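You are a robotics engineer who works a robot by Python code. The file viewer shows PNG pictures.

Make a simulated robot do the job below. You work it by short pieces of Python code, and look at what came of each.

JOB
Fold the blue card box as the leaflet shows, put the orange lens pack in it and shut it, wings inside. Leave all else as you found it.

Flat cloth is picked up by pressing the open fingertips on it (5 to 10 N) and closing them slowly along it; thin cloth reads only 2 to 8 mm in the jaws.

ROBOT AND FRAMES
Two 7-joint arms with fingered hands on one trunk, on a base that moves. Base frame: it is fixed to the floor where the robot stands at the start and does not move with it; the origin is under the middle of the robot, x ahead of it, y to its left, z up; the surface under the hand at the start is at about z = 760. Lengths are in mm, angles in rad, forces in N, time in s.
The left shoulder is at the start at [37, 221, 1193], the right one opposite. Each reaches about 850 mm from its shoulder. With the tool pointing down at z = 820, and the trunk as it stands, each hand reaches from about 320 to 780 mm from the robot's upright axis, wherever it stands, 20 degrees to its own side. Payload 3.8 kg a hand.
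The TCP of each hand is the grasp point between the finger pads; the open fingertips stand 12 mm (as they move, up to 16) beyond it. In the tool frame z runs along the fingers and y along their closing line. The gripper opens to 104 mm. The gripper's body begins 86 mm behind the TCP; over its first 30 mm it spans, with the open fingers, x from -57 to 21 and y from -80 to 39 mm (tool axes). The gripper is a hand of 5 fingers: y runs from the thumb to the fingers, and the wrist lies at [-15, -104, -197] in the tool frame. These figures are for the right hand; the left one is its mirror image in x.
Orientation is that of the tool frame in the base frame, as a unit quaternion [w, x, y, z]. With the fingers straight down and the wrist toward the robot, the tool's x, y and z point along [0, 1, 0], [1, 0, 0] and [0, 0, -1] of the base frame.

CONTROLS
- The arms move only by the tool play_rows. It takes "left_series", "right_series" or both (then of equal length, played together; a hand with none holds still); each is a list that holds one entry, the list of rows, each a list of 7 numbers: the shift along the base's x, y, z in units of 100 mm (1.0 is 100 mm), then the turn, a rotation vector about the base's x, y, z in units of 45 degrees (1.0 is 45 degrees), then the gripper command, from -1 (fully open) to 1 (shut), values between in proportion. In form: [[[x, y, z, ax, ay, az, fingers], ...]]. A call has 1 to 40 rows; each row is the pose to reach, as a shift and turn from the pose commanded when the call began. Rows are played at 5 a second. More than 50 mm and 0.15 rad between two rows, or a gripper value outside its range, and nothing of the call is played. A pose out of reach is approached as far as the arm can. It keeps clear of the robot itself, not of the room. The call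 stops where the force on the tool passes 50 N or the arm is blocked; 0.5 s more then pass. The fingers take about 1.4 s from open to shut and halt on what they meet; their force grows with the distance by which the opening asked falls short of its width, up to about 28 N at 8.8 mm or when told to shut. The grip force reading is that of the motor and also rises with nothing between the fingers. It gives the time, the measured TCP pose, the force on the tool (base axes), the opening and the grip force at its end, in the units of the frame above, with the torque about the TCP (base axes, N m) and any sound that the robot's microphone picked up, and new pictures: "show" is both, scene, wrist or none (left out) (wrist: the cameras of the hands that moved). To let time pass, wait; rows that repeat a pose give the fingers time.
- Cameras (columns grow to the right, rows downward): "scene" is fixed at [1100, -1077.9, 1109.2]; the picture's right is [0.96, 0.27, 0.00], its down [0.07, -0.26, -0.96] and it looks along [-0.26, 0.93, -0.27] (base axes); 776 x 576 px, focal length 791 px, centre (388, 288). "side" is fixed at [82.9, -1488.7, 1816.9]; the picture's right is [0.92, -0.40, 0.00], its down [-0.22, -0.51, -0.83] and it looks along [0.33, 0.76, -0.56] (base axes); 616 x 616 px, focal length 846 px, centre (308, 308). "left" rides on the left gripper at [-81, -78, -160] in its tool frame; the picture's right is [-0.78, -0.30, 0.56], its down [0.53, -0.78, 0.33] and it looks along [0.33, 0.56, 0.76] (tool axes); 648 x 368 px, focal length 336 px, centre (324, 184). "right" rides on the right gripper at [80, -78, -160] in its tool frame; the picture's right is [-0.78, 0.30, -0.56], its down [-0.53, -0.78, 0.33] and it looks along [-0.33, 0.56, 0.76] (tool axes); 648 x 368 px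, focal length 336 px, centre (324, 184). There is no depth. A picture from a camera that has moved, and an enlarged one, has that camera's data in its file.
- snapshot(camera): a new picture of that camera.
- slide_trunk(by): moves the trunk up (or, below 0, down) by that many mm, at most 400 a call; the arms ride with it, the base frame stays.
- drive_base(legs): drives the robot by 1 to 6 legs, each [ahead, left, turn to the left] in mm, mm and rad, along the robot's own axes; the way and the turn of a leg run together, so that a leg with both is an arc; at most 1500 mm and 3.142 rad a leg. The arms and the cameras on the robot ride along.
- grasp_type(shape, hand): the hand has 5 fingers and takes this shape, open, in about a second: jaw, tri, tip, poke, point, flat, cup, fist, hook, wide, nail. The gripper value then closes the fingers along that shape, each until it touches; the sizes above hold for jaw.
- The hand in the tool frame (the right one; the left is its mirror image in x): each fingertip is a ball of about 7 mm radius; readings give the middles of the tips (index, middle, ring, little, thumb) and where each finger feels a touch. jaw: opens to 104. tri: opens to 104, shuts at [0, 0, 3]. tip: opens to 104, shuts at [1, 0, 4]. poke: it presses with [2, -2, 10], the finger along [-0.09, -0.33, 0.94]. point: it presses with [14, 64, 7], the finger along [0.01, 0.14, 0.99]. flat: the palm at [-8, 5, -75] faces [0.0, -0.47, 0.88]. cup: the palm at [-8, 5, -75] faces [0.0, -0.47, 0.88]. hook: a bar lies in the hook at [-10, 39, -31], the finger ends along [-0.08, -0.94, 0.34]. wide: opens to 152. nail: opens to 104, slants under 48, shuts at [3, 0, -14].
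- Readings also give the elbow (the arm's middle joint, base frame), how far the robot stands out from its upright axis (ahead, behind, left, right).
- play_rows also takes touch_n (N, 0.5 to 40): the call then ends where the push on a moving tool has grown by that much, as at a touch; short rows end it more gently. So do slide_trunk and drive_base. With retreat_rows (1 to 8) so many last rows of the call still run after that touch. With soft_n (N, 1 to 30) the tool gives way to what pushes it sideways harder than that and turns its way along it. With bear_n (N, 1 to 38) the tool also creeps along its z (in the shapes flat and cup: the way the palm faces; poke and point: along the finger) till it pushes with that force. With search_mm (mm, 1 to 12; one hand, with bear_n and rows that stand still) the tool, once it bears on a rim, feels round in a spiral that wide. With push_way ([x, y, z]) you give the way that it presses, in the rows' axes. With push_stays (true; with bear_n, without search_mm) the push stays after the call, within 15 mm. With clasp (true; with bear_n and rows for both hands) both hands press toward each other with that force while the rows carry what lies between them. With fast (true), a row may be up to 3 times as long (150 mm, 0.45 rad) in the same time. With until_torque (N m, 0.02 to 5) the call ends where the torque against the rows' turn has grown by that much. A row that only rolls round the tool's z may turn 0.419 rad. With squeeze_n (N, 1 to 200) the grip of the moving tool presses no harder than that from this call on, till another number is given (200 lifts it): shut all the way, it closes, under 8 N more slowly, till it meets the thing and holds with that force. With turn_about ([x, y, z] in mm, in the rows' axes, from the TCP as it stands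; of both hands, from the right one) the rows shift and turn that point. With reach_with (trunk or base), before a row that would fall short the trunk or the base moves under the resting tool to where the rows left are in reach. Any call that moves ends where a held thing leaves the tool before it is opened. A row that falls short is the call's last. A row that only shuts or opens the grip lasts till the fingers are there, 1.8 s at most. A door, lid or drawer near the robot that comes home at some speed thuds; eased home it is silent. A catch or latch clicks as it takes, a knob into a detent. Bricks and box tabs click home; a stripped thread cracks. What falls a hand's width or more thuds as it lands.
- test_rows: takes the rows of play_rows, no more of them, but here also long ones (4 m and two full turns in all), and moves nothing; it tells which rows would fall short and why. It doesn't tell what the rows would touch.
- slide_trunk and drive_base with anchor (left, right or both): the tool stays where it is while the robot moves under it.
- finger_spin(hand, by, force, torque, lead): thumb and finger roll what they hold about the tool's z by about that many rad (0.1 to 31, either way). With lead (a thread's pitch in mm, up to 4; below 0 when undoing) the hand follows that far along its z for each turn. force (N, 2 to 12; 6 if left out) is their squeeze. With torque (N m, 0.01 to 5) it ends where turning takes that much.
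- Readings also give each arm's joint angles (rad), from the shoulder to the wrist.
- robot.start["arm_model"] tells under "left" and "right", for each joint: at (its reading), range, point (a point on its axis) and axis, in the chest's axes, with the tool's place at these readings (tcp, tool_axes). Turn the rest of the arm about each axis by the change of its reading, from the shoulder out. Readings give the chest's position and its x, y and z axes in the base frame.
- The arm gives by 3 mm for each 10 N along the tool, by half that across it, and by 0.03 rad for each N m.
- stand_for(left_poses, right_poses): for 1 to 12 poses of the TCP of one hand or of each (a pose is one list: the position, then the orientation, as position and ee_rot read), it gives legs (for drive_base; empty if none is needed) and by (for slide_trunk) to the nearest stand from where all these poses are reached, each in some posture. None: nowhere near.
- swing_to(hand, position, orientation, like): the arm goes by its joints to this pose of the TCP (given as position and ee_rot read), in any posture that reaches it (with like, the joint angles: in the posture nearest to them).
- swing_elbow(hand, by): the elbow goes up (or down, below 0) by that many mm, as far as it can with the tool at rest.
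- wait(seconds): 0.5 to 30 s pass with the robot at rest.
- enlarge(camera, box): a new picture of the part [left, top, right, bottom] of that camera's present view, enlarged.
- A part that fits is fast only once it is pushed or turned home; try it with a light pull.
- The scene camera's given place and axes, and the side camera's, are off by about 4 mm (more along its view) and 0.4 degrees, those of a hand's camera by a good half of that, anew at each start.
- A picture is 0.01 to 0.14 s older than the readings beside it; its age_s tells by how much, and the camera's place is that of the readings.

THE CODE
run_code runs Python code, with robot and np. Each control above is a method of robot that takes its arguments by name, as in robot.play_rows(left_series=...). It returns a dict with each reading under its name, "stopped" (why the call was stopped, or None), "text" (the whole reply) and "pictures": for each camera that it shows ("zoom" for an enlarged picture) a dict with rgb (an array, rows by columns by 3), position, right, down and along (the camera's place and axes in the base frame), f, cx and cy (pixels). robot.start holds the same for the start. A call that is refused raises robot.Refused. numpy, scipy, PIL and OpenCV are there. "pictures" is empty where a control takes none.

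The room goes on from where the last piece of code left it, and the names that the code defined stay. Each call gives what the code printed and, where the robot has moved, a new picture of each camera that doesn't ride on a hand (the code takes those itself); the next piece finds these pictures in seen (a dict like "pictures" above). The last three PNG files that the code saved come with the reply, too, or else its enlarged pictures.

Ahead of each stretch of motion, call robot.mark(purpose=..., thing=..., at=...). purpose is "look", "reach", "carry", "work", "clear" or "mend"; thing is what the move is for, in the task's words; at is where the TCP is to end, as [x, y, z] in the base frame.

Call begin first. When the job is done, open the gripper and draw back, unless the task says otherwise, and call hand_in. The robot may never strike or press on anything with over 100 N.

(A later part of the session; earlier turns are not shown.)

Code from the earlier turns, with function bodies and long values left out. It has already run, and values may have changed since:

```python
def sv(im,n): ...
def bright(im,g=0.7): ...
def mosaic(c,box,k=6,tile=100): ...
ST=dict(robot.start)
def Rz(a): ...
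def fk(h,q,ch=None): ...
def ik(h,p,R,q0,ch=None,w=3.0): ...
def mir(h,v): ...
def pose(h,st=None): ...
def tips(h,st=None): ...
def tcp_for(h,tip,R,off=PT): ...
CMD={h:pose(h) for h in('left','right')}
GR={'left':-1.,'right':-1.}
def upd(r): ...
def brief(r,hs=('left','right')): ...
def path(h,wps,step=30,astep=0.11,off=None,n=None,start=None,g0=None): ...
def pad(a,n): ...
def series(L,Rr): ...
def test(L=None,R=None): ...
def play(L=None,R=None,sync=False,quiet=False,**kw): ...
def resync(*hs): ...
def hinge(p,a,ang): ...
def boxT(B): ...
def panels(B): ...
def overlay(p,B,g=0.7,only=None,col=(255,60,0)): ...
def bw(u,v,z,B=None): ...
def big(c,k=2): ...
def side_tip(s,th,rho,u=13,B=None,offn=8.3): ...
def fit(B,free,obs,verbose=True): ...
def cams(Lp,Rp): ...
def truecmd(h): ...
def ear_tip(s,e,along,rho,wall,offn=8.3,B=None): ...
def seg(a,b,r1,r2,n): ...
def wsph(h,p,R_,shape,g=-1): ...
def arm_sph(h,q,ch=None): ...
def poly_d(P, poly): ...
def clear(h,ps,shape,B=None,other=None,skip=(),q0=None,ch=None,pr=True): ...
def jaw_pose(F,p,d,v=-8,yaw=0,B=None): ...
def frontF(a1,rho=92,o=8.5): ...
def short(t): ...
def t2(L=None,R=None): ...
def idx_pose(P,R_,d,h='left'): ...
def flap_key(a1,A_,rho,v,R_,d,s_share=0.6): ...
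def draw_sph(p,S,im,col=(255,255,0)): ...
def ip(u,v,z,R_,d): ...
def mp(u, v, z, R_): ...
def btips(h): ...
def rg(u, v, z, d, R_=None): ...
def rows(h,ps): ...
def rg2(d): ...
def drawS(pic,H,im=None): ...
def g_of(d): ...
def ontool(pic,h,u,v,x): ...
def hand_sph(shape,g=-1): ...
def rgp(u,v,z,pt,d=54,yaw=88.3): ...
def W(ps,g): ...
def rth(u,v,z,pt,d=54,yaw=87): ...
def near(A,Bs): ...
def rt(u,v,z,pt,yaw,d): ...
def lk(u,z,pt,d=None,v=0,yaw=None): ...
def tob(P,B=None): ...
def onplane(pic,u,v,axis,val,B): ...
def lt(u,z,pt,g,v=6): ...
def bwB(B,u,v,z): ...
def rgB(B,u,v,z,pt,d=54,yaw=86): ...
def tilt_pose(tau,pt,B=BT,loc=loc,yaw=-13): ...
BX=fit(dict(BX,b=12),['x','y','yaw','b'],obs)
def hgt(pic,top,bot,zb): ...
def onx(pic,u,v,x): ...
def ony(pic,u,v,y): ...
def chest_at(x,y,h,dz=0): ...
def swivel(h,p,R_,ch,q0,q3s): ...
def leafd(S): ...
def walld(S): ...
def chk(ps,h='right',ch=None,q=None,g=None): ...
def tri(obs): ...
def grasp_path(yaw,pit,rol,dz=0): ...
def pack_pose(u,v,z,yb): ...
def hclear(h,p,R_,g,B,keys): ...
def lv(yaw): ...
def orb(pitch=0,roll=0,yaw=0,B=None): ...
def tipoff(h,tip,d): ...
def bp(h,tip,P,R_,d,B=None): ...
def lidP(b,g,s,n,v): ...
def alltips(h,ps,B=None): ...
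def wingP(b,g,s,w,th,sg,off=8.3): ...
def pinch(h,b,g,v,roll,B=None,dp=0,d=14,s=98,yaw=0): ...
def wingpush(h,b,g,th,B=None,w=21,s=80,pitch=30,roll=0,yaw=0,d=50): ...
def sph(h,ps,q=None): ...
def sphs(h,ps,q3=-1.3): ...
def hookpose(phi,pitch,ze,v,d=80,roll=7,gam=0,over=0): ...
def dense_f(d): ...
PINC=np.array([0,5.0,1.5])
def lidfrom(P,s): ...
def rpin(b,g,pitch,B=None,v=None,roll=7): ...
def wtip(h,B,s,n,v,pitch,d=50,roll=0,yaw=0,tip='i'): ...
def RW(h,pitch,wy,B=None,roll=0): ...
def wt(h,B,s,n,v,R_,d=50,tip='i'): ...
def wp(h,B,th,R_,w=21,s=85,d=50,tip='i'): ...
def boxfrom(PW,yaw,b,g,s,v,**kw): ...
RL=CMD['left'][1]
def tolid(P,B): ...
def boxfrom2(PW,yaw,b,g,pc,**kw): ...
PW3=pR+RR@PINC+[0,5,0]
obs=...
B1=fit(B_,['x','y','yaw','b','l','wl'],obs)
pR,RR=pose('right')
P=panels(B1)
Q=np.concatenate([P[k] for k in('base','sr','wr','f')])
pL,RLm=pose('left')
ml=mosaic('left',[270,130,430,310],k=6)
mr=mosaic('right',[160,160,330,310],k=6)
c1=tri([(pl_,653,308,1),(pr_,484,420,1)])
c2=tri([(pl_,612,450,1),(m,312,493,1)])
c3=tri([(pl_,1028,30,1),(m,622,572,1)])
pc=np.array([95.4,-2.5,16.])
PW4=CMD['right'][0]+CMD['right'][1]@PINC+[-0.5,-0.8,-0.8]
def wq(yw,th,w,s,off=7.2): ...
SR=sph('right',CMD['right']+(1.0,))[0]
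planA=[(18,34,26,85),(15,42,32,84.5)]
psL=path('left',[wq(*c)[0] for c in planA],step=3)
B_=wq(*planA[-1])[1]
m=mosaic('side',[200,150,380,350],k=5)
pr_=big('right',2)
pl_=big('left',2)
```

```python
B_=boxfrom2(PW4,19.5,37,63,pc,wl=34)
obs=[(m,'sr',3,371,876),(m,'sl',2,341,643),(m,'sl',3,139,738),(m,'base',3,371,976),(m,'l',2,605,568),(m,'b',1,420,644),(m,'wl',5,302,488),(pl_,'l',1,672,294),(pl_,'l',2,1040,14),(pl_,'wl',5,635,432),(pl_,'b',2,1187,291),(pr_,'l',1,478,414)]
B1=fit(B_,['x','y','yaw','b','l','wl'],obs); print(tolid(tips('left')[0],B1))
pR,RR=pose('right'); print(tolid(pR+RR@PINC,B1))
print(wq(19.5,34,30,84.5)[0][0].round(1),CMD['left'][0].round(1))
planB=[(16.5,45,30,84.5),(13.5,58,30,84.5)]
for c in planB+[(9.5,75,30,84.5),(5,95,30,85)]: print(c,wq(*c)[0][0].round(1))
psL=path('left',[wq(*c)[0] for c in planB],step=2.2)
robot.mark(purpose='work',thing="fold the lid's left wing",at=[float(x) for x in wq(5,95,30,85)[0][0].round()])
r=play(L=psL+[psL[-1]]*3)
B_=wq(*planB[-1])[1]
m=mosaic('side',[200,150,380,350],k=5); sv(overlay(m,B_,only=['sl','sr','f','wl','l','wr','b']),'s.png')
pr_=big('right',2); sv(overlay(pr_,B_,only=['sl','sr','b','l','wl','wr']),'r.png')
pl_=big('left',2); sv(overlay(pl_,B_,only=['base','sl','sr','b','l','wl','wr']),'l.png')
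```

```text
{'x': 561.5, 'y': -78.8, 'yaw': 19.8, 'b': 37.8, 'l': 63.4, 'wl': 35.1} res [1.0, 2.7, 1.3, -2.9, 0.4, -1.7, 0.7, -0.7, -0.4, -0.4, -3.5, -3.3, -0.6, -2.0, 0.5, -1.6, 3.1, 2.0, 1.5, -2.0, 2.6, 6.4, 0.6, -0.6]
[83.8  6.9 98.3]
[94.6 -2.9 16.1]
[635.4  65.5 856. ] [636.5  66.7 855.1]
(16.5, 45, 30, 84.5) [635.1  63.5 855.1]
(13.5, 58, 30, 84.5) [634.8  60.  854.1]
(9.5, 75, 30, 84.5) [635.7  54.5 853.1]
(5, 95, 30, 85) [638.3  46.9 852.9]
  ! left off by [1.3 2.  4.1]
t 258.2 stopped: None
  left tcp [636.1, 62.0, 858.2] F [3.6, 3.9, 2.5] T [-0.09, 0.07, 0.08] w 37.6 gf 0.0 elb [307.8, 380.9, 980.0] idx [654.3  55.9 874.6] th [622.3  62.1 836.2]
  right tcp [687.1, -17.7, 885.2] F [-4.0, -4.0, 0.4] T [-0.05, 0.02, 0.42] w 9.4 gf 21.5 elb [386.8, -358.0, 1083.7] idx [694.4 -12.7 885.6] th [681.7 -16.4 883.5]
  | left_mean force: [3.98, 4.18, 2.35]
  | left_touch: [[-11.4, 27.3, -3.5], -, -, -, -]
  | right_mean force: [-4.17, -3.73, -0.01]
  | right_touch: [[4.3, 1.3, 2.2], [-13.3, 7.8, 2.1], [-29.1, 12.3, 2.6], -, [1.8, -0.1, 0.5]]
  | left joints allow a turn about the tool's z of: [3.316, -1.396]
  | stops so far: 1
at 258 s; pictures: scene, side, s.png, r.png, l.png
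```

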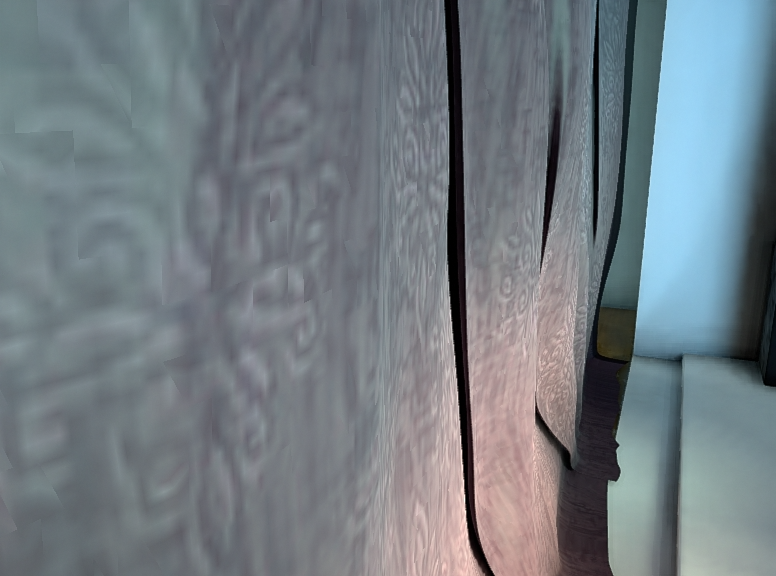

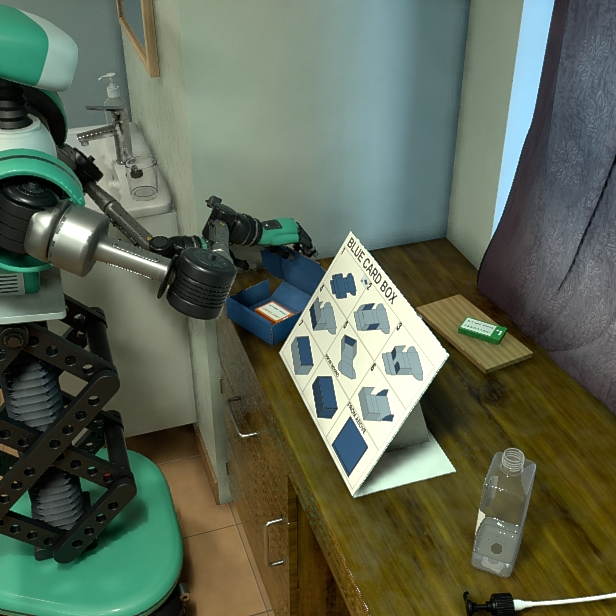

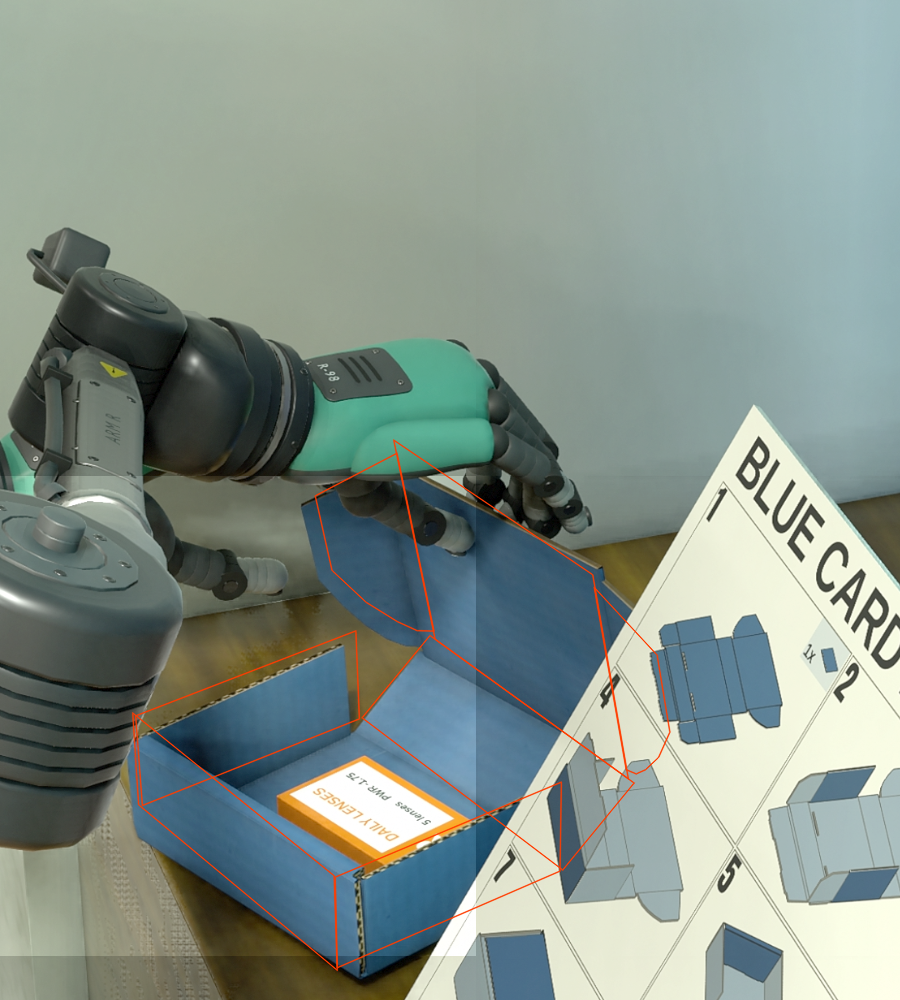

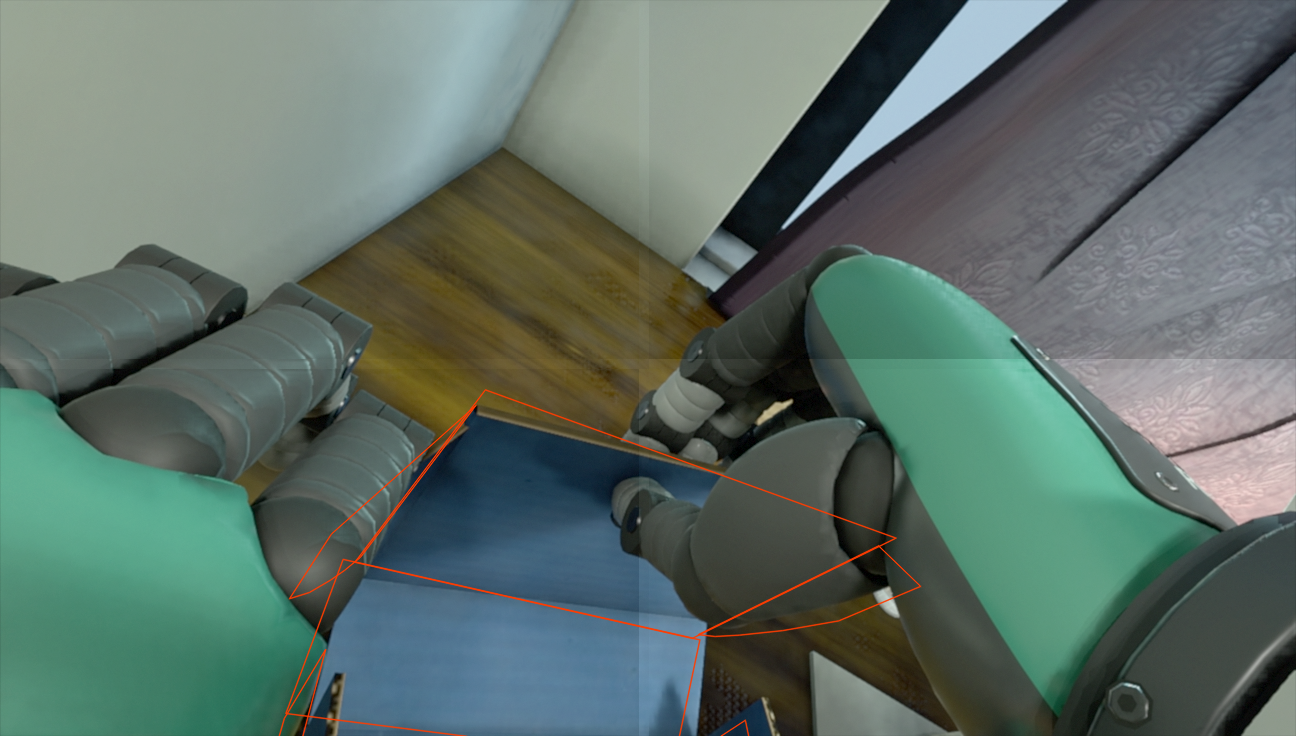

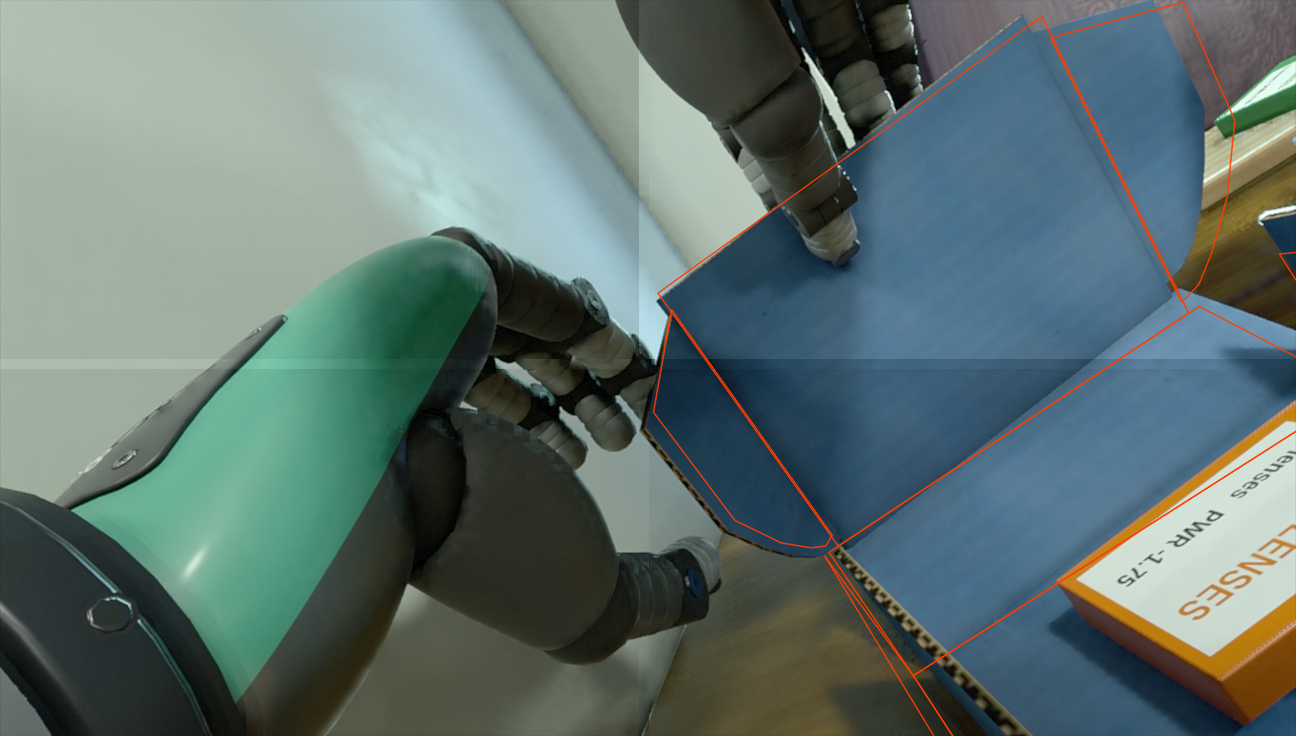

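```python
planC=[(15.5,64,29,86,5),(12.5,80,29,86.5,5)]
for c in planC+[(8,95,29,86.5,5)]:
    p,Bq=wq(*c); S=sph('left',p)[0]; print(c,p[0].round(1),near(S,SR),hclear('left',*p,Bq,['wl','l','sl']))
psL=path('left',[wq(*c)[0] for c in planC],step=2.2)
r=play(L=psL+[psL[-1]]*3)
B_=wq(*planC[-1])[1]
m=mosaic('side',[200,150,380,350],k=5); sv(overlay(m,B_,only=['sl','sr','f','wl','l','wr','b']),'s.png')
pr_=big('right',2); sv(overlay(pr_,B_,only=['sl','sr','b','l','wl','wr']),'r.png')
pl_=big('left',2); sv(overlay(pl_,B_,only=['base','sl','sr','b','l','wl','wr']),'l.png')
```

```text
(15.5, 64, 29, 86, 5) [631.2  53.3 855.1] (47, 22, 58) {'wl': -3.6, 'l': 19.2, 'sl': 28.4}
(12.5, 80, 29, 86.5, 5) [632.5  47.5 854.9] (41, 22, 58) {'wl': -3.7, 'l': 19.0, 'sl': 22.4}
(8, 95, 29, 86.5, 5) [636.6  42.9 854.6] (37, 22, 58) {'wl': -3.9, 'l': 19.0, 'sl': 17.4}
t 260.9 stopped: None
  left tcp [633.0, 46.2, 855.4] F [0.5, -0.3, -0.3] T [-0.03, -0.01, -0.02] w 38.3 gf 0.0 elb [309.7, 368.7, 975.0] idx [650.8  40.4 872.7] th [619.2  46.4 833.4]
  right tcp [688.2, -15.2, 885.2] F [0.0, -0.3, -1.0] T [0.02, -0.03, -0.04] w 6.4 gf 21.9 elb [389.7, -351.4, 1082.5] idx [700.8 -10.7 887.5] th [692.2  -2.5 894.1]
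  | left_mean force: [-0.32, -0.02, 0.14]
  | right_mean force: [0.42, -0.21, -0.1]
  | right_touch: [[7.8, 10.3, 3.9], -, -, -, [8.9, 10.2, 0.1]]
  | left joints allow a turn about the tool's z of: [3.142, -1.396]
  | stops so far: 1
at 261 s; pictures: scene, side, s.png, r.png, l.png
```

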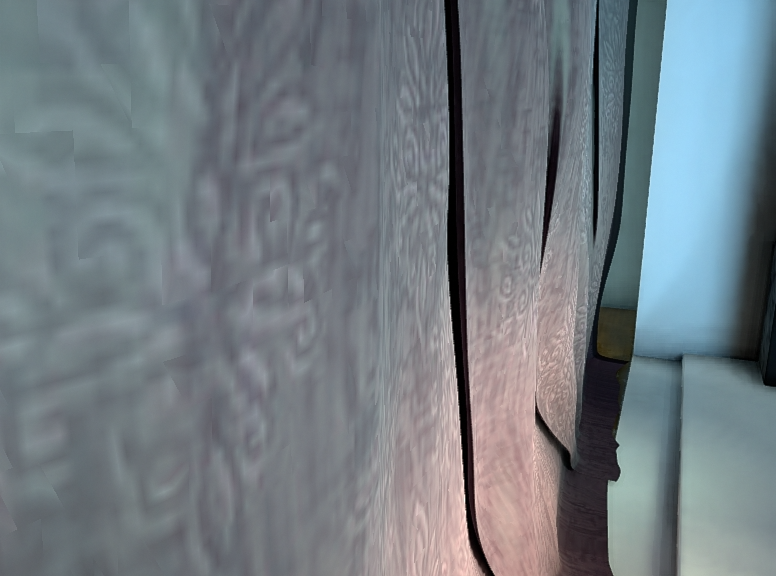

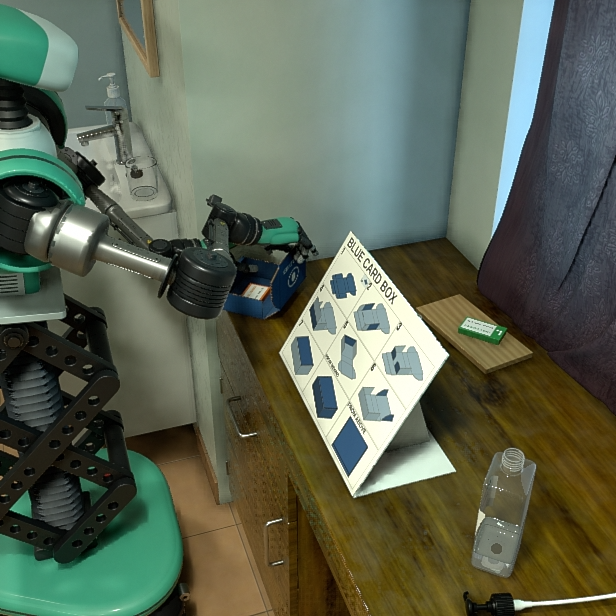

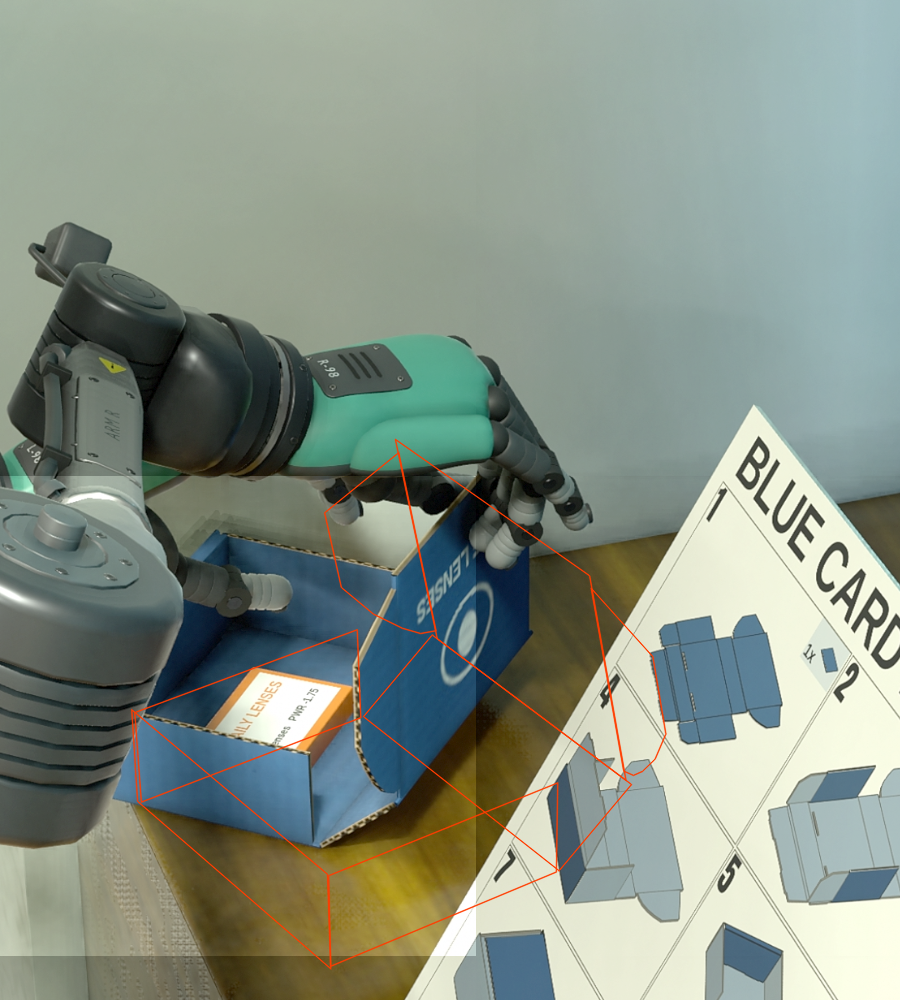

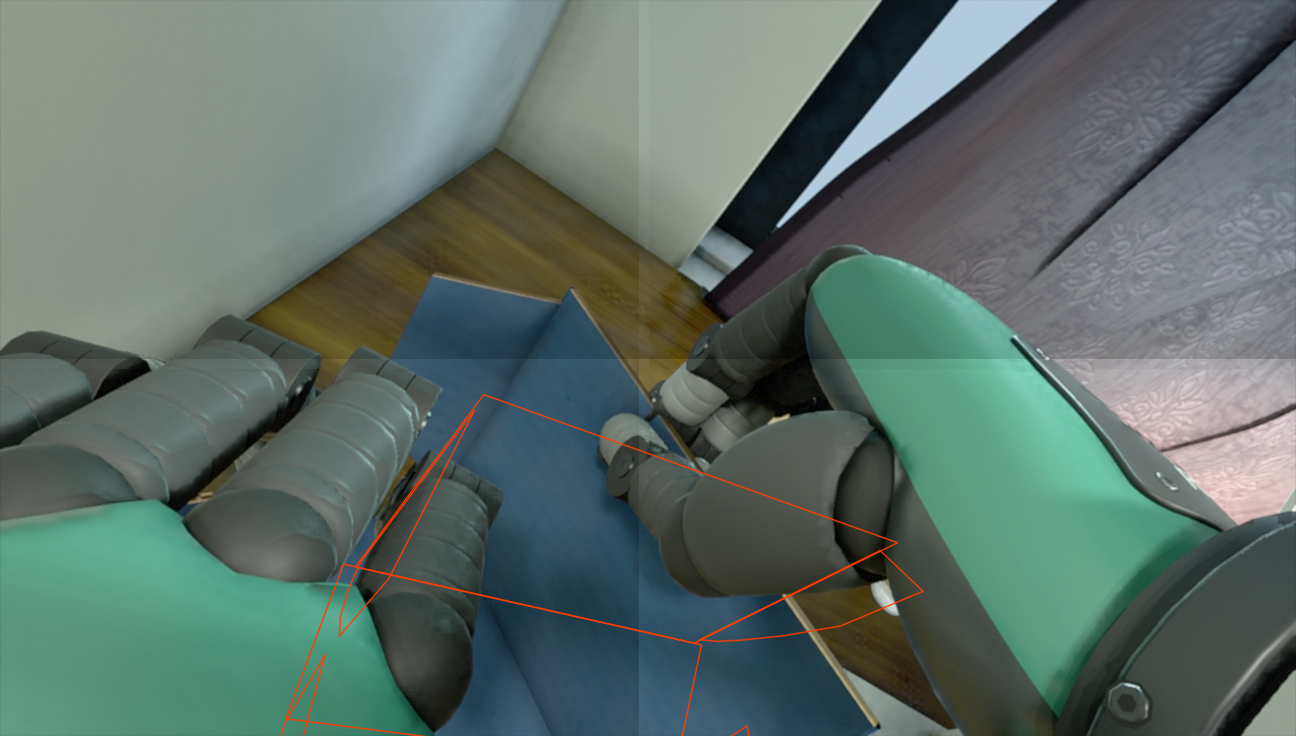

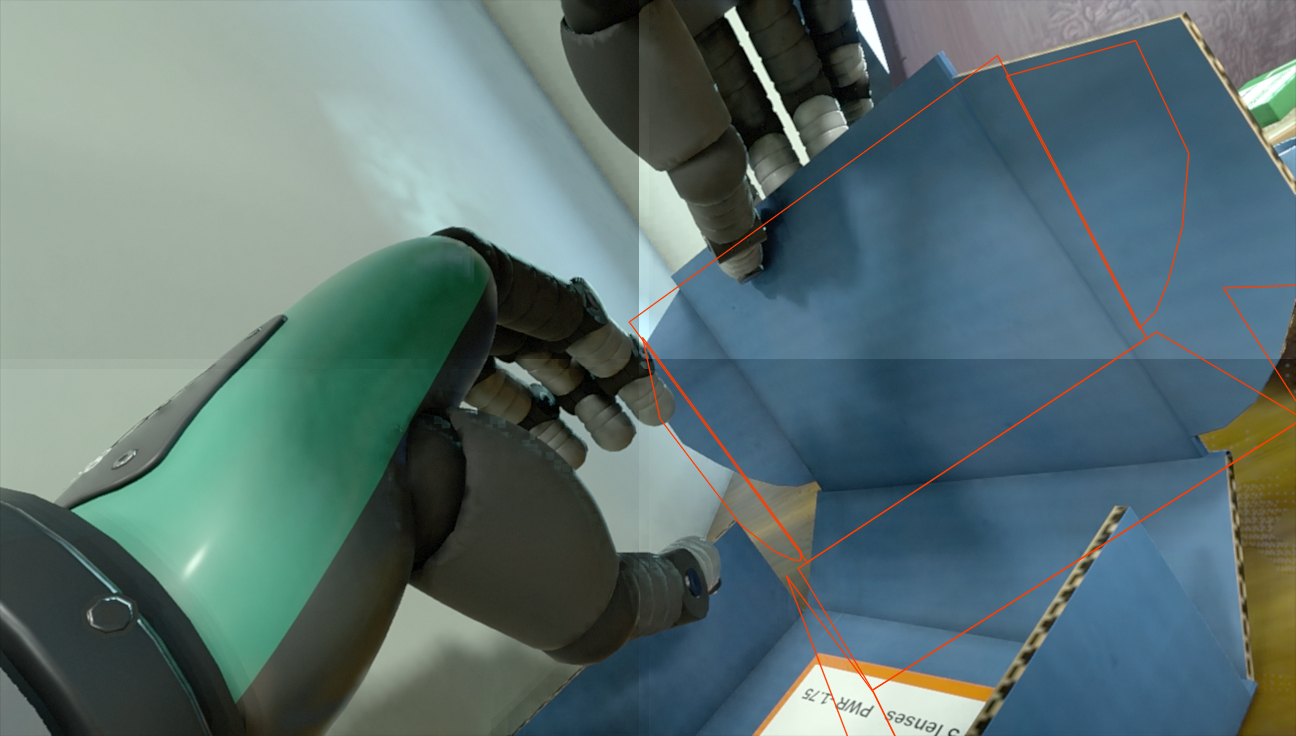

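```python
B_=boxfrom2(PW4+[6,6,0],-40,38,60,pc,wl=38)
obs=[(m,'sr',3,137,713),(m,'sr',2,308,753),(m,'sl',3,220,533),(m,'base',2,315,842),(m,'l',2,394,572),(m,'b',2,396,802),(m,'wr',5,357,660),(m,'b',1,531,633),
 (pl_,'l',1,672,277),(pl_,'l',2,941,53),(pl_,'wr',5,1185,15),(pl_,'b',2,1228,452),(pl_,'b',1,820,489),(pl_,'sr',2,1122,508),(pr_,'l',1,571,289),(pr_,'wl',5,435,275),(pr_,'wr',5,877,727)]
B1=fit(B_,['x','y','yaw','b','l','wl','wr'],obs)
sv(overlay(m,B1,only=['sl','sr','f','wl','l','wr','b']),'s.png');sv(overlay(pl_,B1,only=['base','sl','sr','b','l','wl','wr']),'l.png');sv(overlay(pr_,B1,only=['sl','sr','b','l','wl','wr']),'r.png')
print([tolid(t,B1) for t in tips('right')]); print(np.array(ST['right_fingertips'])); print([tob(t,B1) for t in tips('left')])
P=panels(B1); print(P['base'].round()); Q=np.concatenate([P[k] for k in('base','sl','f')]); print('wall',walld(np.c_[Q,np.zeros(len(Q))]))
print(hclear('left',*pose('left'),GR['left'],B1,['sl','sr','i','s','wl','l']))
```

```text
{'x': 578.2, 'y': 89.9, 'yaw': -46.2, 'b': 41.8, 'l': 51.3, 'wl': 37.2, 'wr': -40.0} res [-24.9, -9.0, 5.9, -1.6, 6.8, -1.4, 5.9, -1.5, -2.1, -3.7, 3.1, -3.1, 25.5, -2.9, 3.8, -4.0, -1.3, 2.8, -2.9, 3.7, -3.9, 0.5, 0.8, 1.0, 2.7, 1.5, 2.4, 0.6, -3.5, -2.5, -2.5, -3.3, 14.6, 26.5]
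[array([92.7, -5.8, 18.9]), array([ 90.2, -10.4,   1.6]), array([ 89.8, -22.3,  -9.2]), array([109.7, -54.9,  -0.6]), array([99.9,  5.6, 18.4])]
[[  4.2  12.4   3.5]
 [-10.9   3.1  -0.1]
 [-26.9   3.7  -2. ]
 [-42.3  38.2 -12.4]
 [ 13.4   7.2  -4.9]]
[array([ 86. ,  18.2, 110.7]), array([ 74.8,  29.5, 110.3]), array([ 61.9,  40.7, 114.3]), array([ 45.4,  45.5, 122.9]), array([59.8, -0.4, 71.4])]
[[633. 142. 762.]
 [716.  56. 762.]
 [606. -49. 762.]
 [523.  37. 762.]]
wall 11.803624288261448
{'sl': 67.0, 'sr': 45.0, 'i': 30.0, 's': 30.0, 'wl': 75.6, 'l': 56.4}
at 261 s; pictures: s.png, l.png, r.png
```

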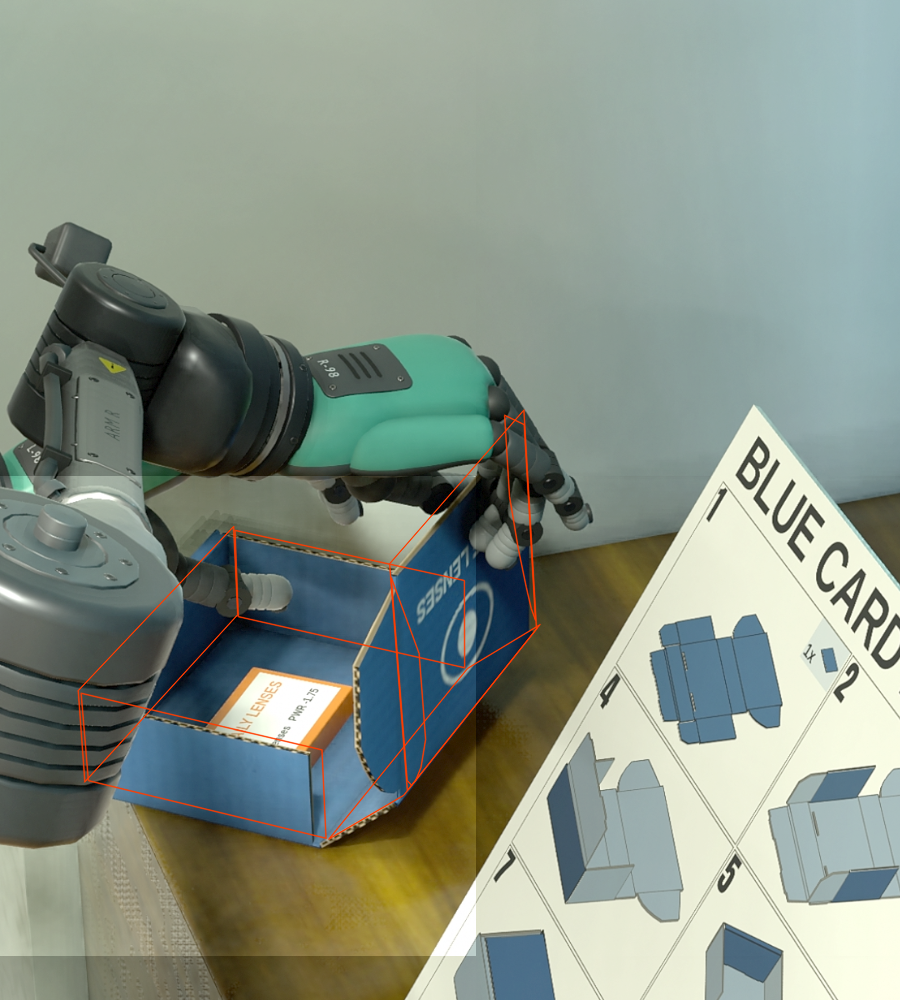

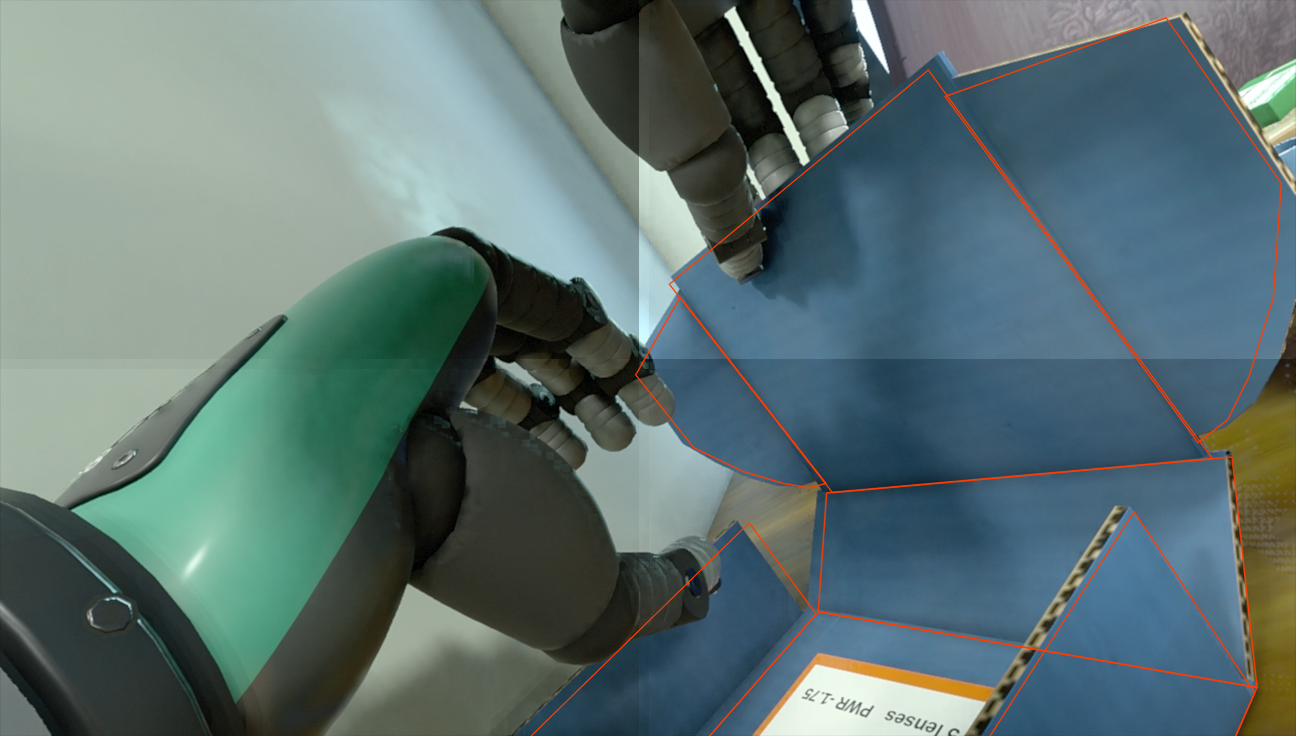

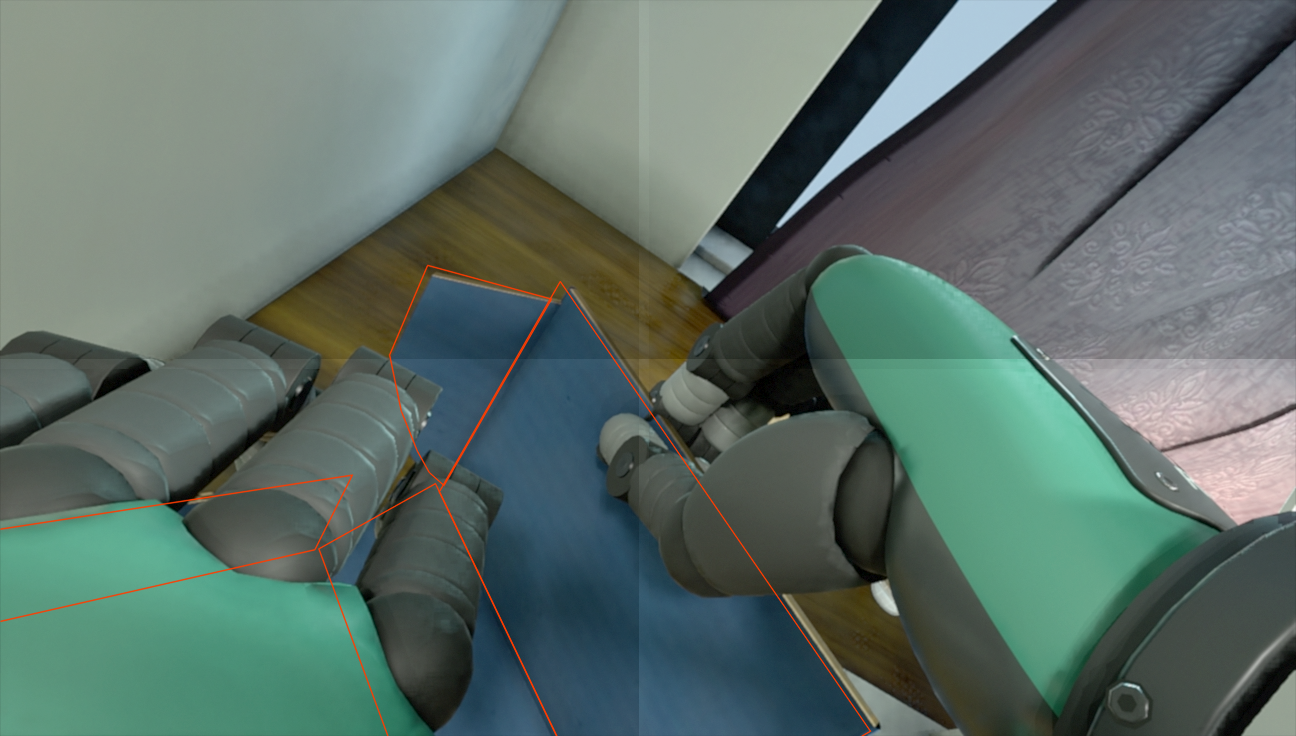

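```python
obs=[(m,'sr',2,308,753),(m,'sl',3,220,533),(m,'base',2,315,842),(m,'l',2,394,572),(m,'b',2,396,802),(m,'wr',5,357,660),(m,'b',1,531,633),
 (pl_,'l',1,672,277),(pl_,'l',2,941,53),(pl_,'wr',5,1185,15),(pl_,'b',2,1228,452),(pl_,'b',1,820,489),(pl_,'sr',2,1122,508),(pr_,'l',1,571,289),(pr_,'wl',5,435,275),(pr_,'l',2,877,727)]
B1=fit(dict(B1,wr=0),['x','y','yaw','b','l','wl','wr'],obs)
sv(overlay(m,B1,only=['sl','sr','f','wl','l','wr','b']),'s.png')
print([tolid(t,B1) for t in tips('right')]); print([tob(t,B1) for t in tips('left')])
P=panels(B1); print(P['base'].round()); Q=np.concatenate([P[k] for k in('base','sl','f')]); print('wall',walld(np.c_[Q,np.zeros(len(Q))]))
print(hclear('left',*pose('left'),GR['left'],B1,['sl','sr','i','s','wl','l']))
```

```text
{'x': 573.6, 'y': 90.4, 'yaw': -46.0, 'b': 41.3, 'l': 48.3, 'wl': 42.2, 'wr': -0.0} res [1.9, -1.1, 2.0, -0.9, 2.0, -1.0, 0.5, -1.8, -0.5, -2.3, 0.1, -0.7, -0.4, -3.5, 1.9, 0.7, 0.8, 1.2, 0.9, 0.9, 2.5, 2.8, 1.9, 3.9, 3.4, 2.6, -0.2, -0.7, -1.2, -1.2, 1.4, 1.3]
[array([93.2, -3.7, 21.1]), array([91. , -8.3,  3.8]), array([ 91.3, -20.2,  -7.1]), array([113.1, -51.5,   1.3]), array([99.7,  8.2, 20.6])]
[array([ 89.7,  20.7, 110.7]), array([ 78.6,  32.1, 110.3]), array([ 65.6,  43.3, 114.3]), array([ 49.2,  48.2, 122.9]), array([63.4,  2.2, 71.4])]
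[[628. 143. 762.]
 [712.  57. 762.]
 [602. -49. 762.]
 [519.  38. 762.]]
wall 11.365521214654331
{'sl': 65.7, 'sr': 46.9, 'i': 31.2, 's': 31.2, 'wl': 74.7, 'l': 57.9}
at 261 s; pictures: s.png
```

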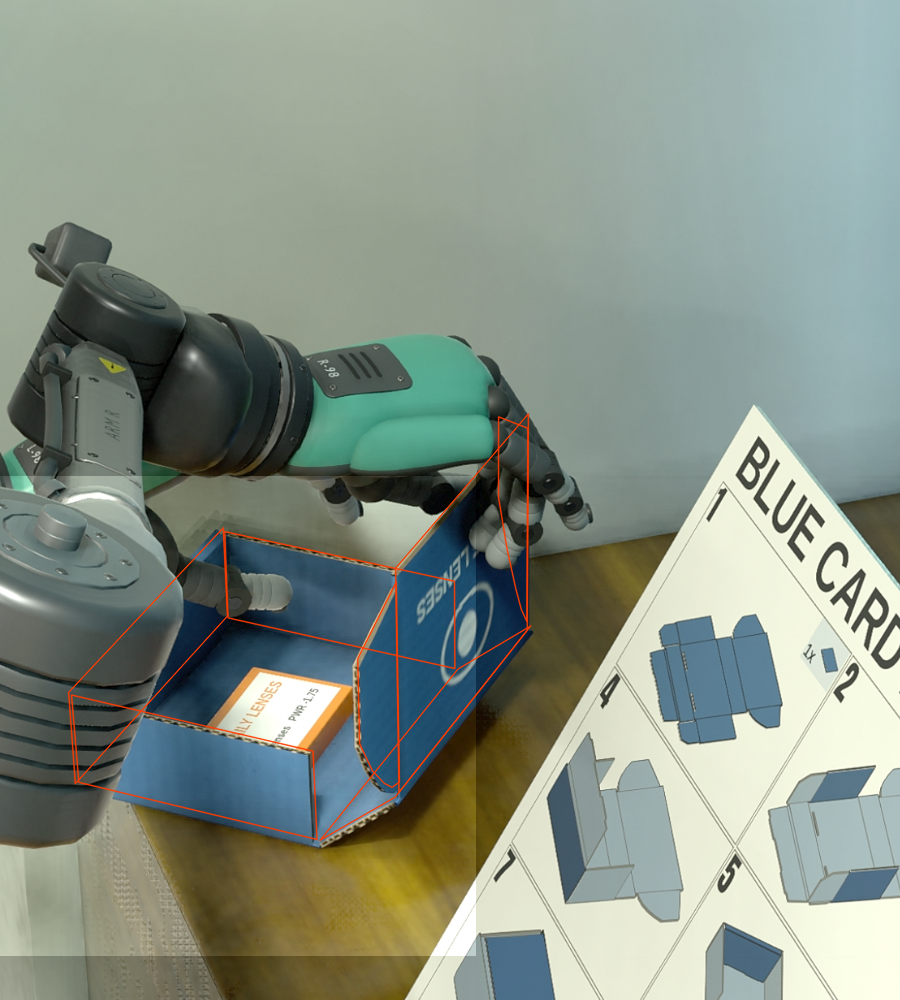

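```python
BX.update(B1); iT=np.linalg.inv(boxT(BX))
pc=np.array([96,0,19.]); PW4=CMD['right'][0]+CMD['right'][1]@np.array([2,4.5,1.5])
SR=sph('right',CMD['right']+(1.0,))[0]
for dz,dy,dx in [(30,12,0),(30,16,-6),(34,16,-6)]:
    p=(CMD['left'][0]+[dx,dy,dz],RL,GR['left']); S=sph('left',p)[0]
    print(p[0].round(),near(S,SR),round(walld(S)),[min(hclear('left',*p,boxfrom2(PW4,yw,41,52,pc,wl=42),['wl','l','sl','sr']).values()) for yw in (-46,-30,-15,-5,5,12)])
```

```text
[632.  60. 885.] (31, 10, 0) 44 [67.8, 53.5, 32.7, 20.1, 11.8, 7.1]
[626.  64. 885.] (30, 11, 0) 40 [73.7, 54.2, 38.2, 25.2, 15.8, 9.8]
[626.  64. 889.] (26, 11, 0) 40 [74.6, 57.7, 39.9, 27.5, 18.7, 13.4]
at 261 s; pictures: none, as the robot has not moved
```

```python
p=(CMD['left'][0]+[-2,14,29],RL,GR['left'])
robot.mark(purpose='mend',thing='bring the swung blue box back square',at=[float(x) for x in p[0].round()])
r=play(L=path('left',[p],step=10))
r=play(R=[CMD['right']+(1.0,)]*3,squeeze_n=12)
print(np.array(ST['right_fingertips']))
m=mosaic('side',[200,150,380,350],k=5); sv(m['rgb'],'s.png')
```

```text
t 262.2 stopped: None
  left tcp [631.6, 60.1, 884.9] F [-1.0, 0.3, -0.2] T [0.01, -0.01, 0.01] w 38.3 gf 0.1 elb [306.0, 387.1, 986.3] idx [649.4  54.3 902.2] th [617.8  60.3 862.9]
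  right tcp [688.3, -15.2, 884.9] F [0.5, 0.0, 0.0] T [-0.03, 0.01, -0.04] w 5.4 gf 22.4 elb [389.7, -351.4, 1082.5] idx [702.7  -9.6 886. ] th [691.9  -4.3 892.4]
  | right_touch: [[8.3, 11.1, 4.0], [-5.7, -0.1, 0.0], -, -, [7.8, 8.0, 0.6]]
  | left joints allow a turn about the tool's z of: [3.491, -1.222]
  | stops so far: 1
t 263.3 stopped: None
  left tcp [631.6, 59.9, 884.5] F [0.4, 0.9, 0.1] T [-0.01, 0.01, 0.03] w 38.3 gf 0.0 elb [306.0, 387.1, 986.3] idx [649.4  54.1 901.8] th [617.8  60.1 862.5]
  right tcp [688.3, -15.2, 885.0] F [0.3, 0.1, 0.6] T [-0.02, 0.03, -0.01] w 6.6 gf 12.6 elb [389.7, -351.4, 1082.5] idx [700.4  -8.3 886.8] th [686.6 -12.9 884. ]
  | left_mean force: [-0.16, -0.31, 0.1]
  | right_mean force: [0.24, -0.05, 0.22]
  | right_touch: [[7.0, 7.3, 2.9], [-8.1, 3.8, 1.6], [-26.1, 1.2, -2.4], -, [1.7, 3.1, 2.5]]
  | right joints allow a turn about the tool's z of: [2.443, -6.283]
  | stops so far: 1
[[  6.5  11.7   4.1]
 [-10.    9.3   3.4]
 [-27.5   5.9   0. ]
 [-42.3  38.2 -12.4]
 [  2.2  -2.    0.5]]
at 263 s; pictures: scene, side, s.png
```

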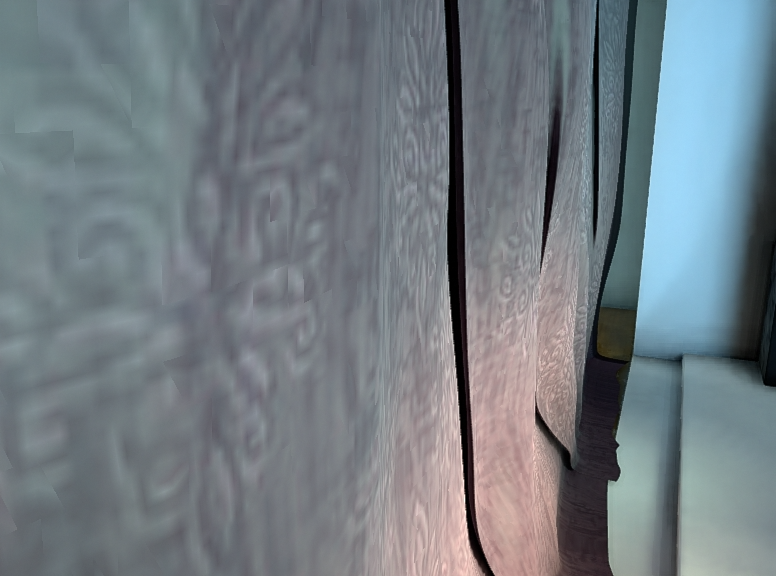

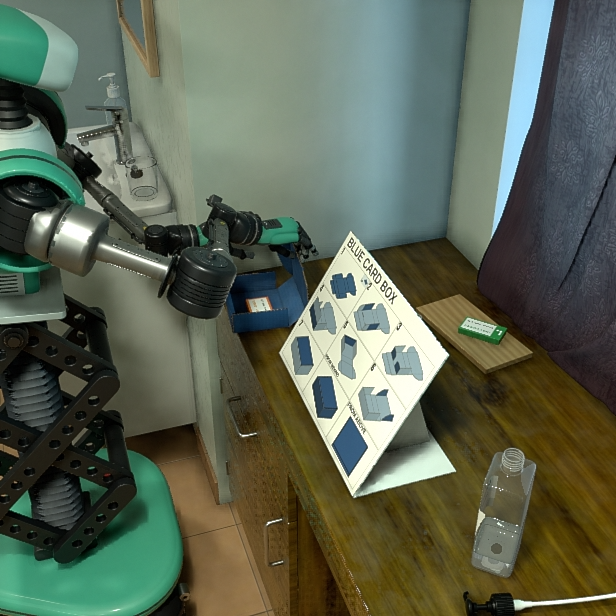

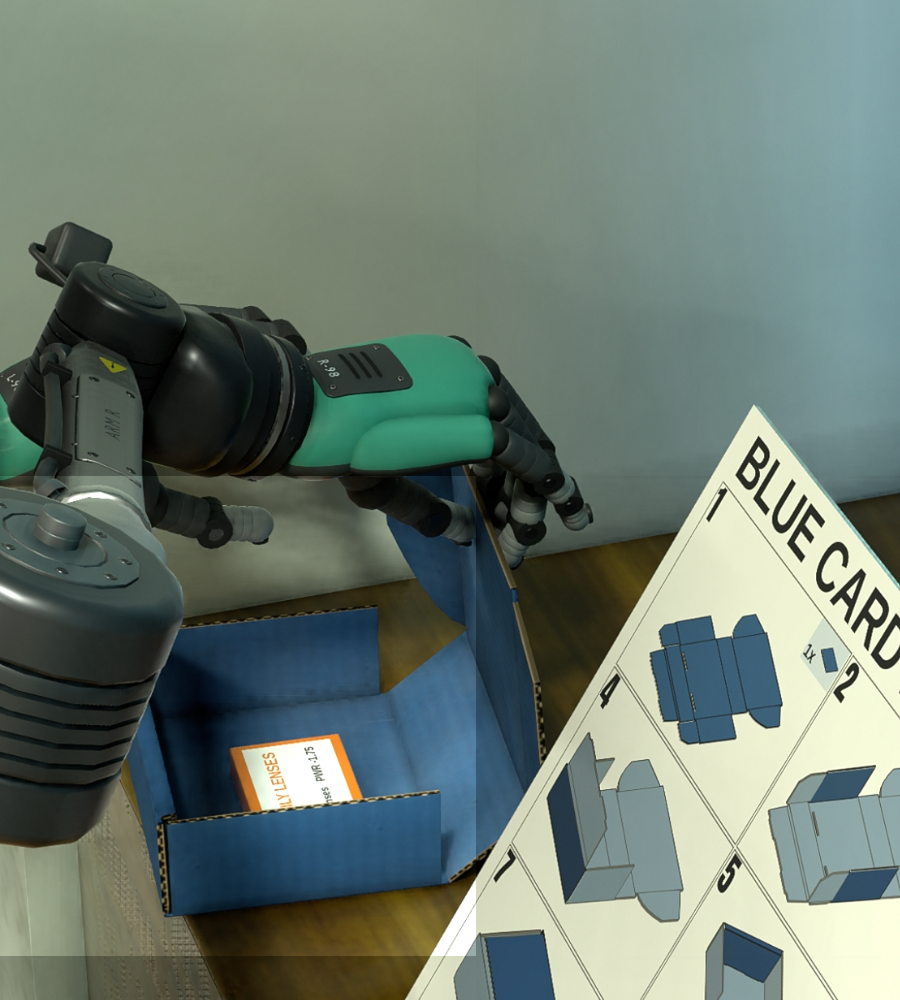

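```python
B_=boxfrom2(PW4,-12,41,50,pc,wl=42)
pr_=big('right',2); sv(overlay(pr_,B_,only=['sl','sr','b','l','wl','wr']),'r.png')
pl_=big('left',2); sv(overlay(pl_,B_,only=['base','sl','sr','b','l','wl','wr']),'l.png')
sv(overlay(m,B_,only=['sl','sr','f','wl','l','wr','b']),'s.png')
```

```text
at 263 s; pictures: r.png, l.png, s.png
```

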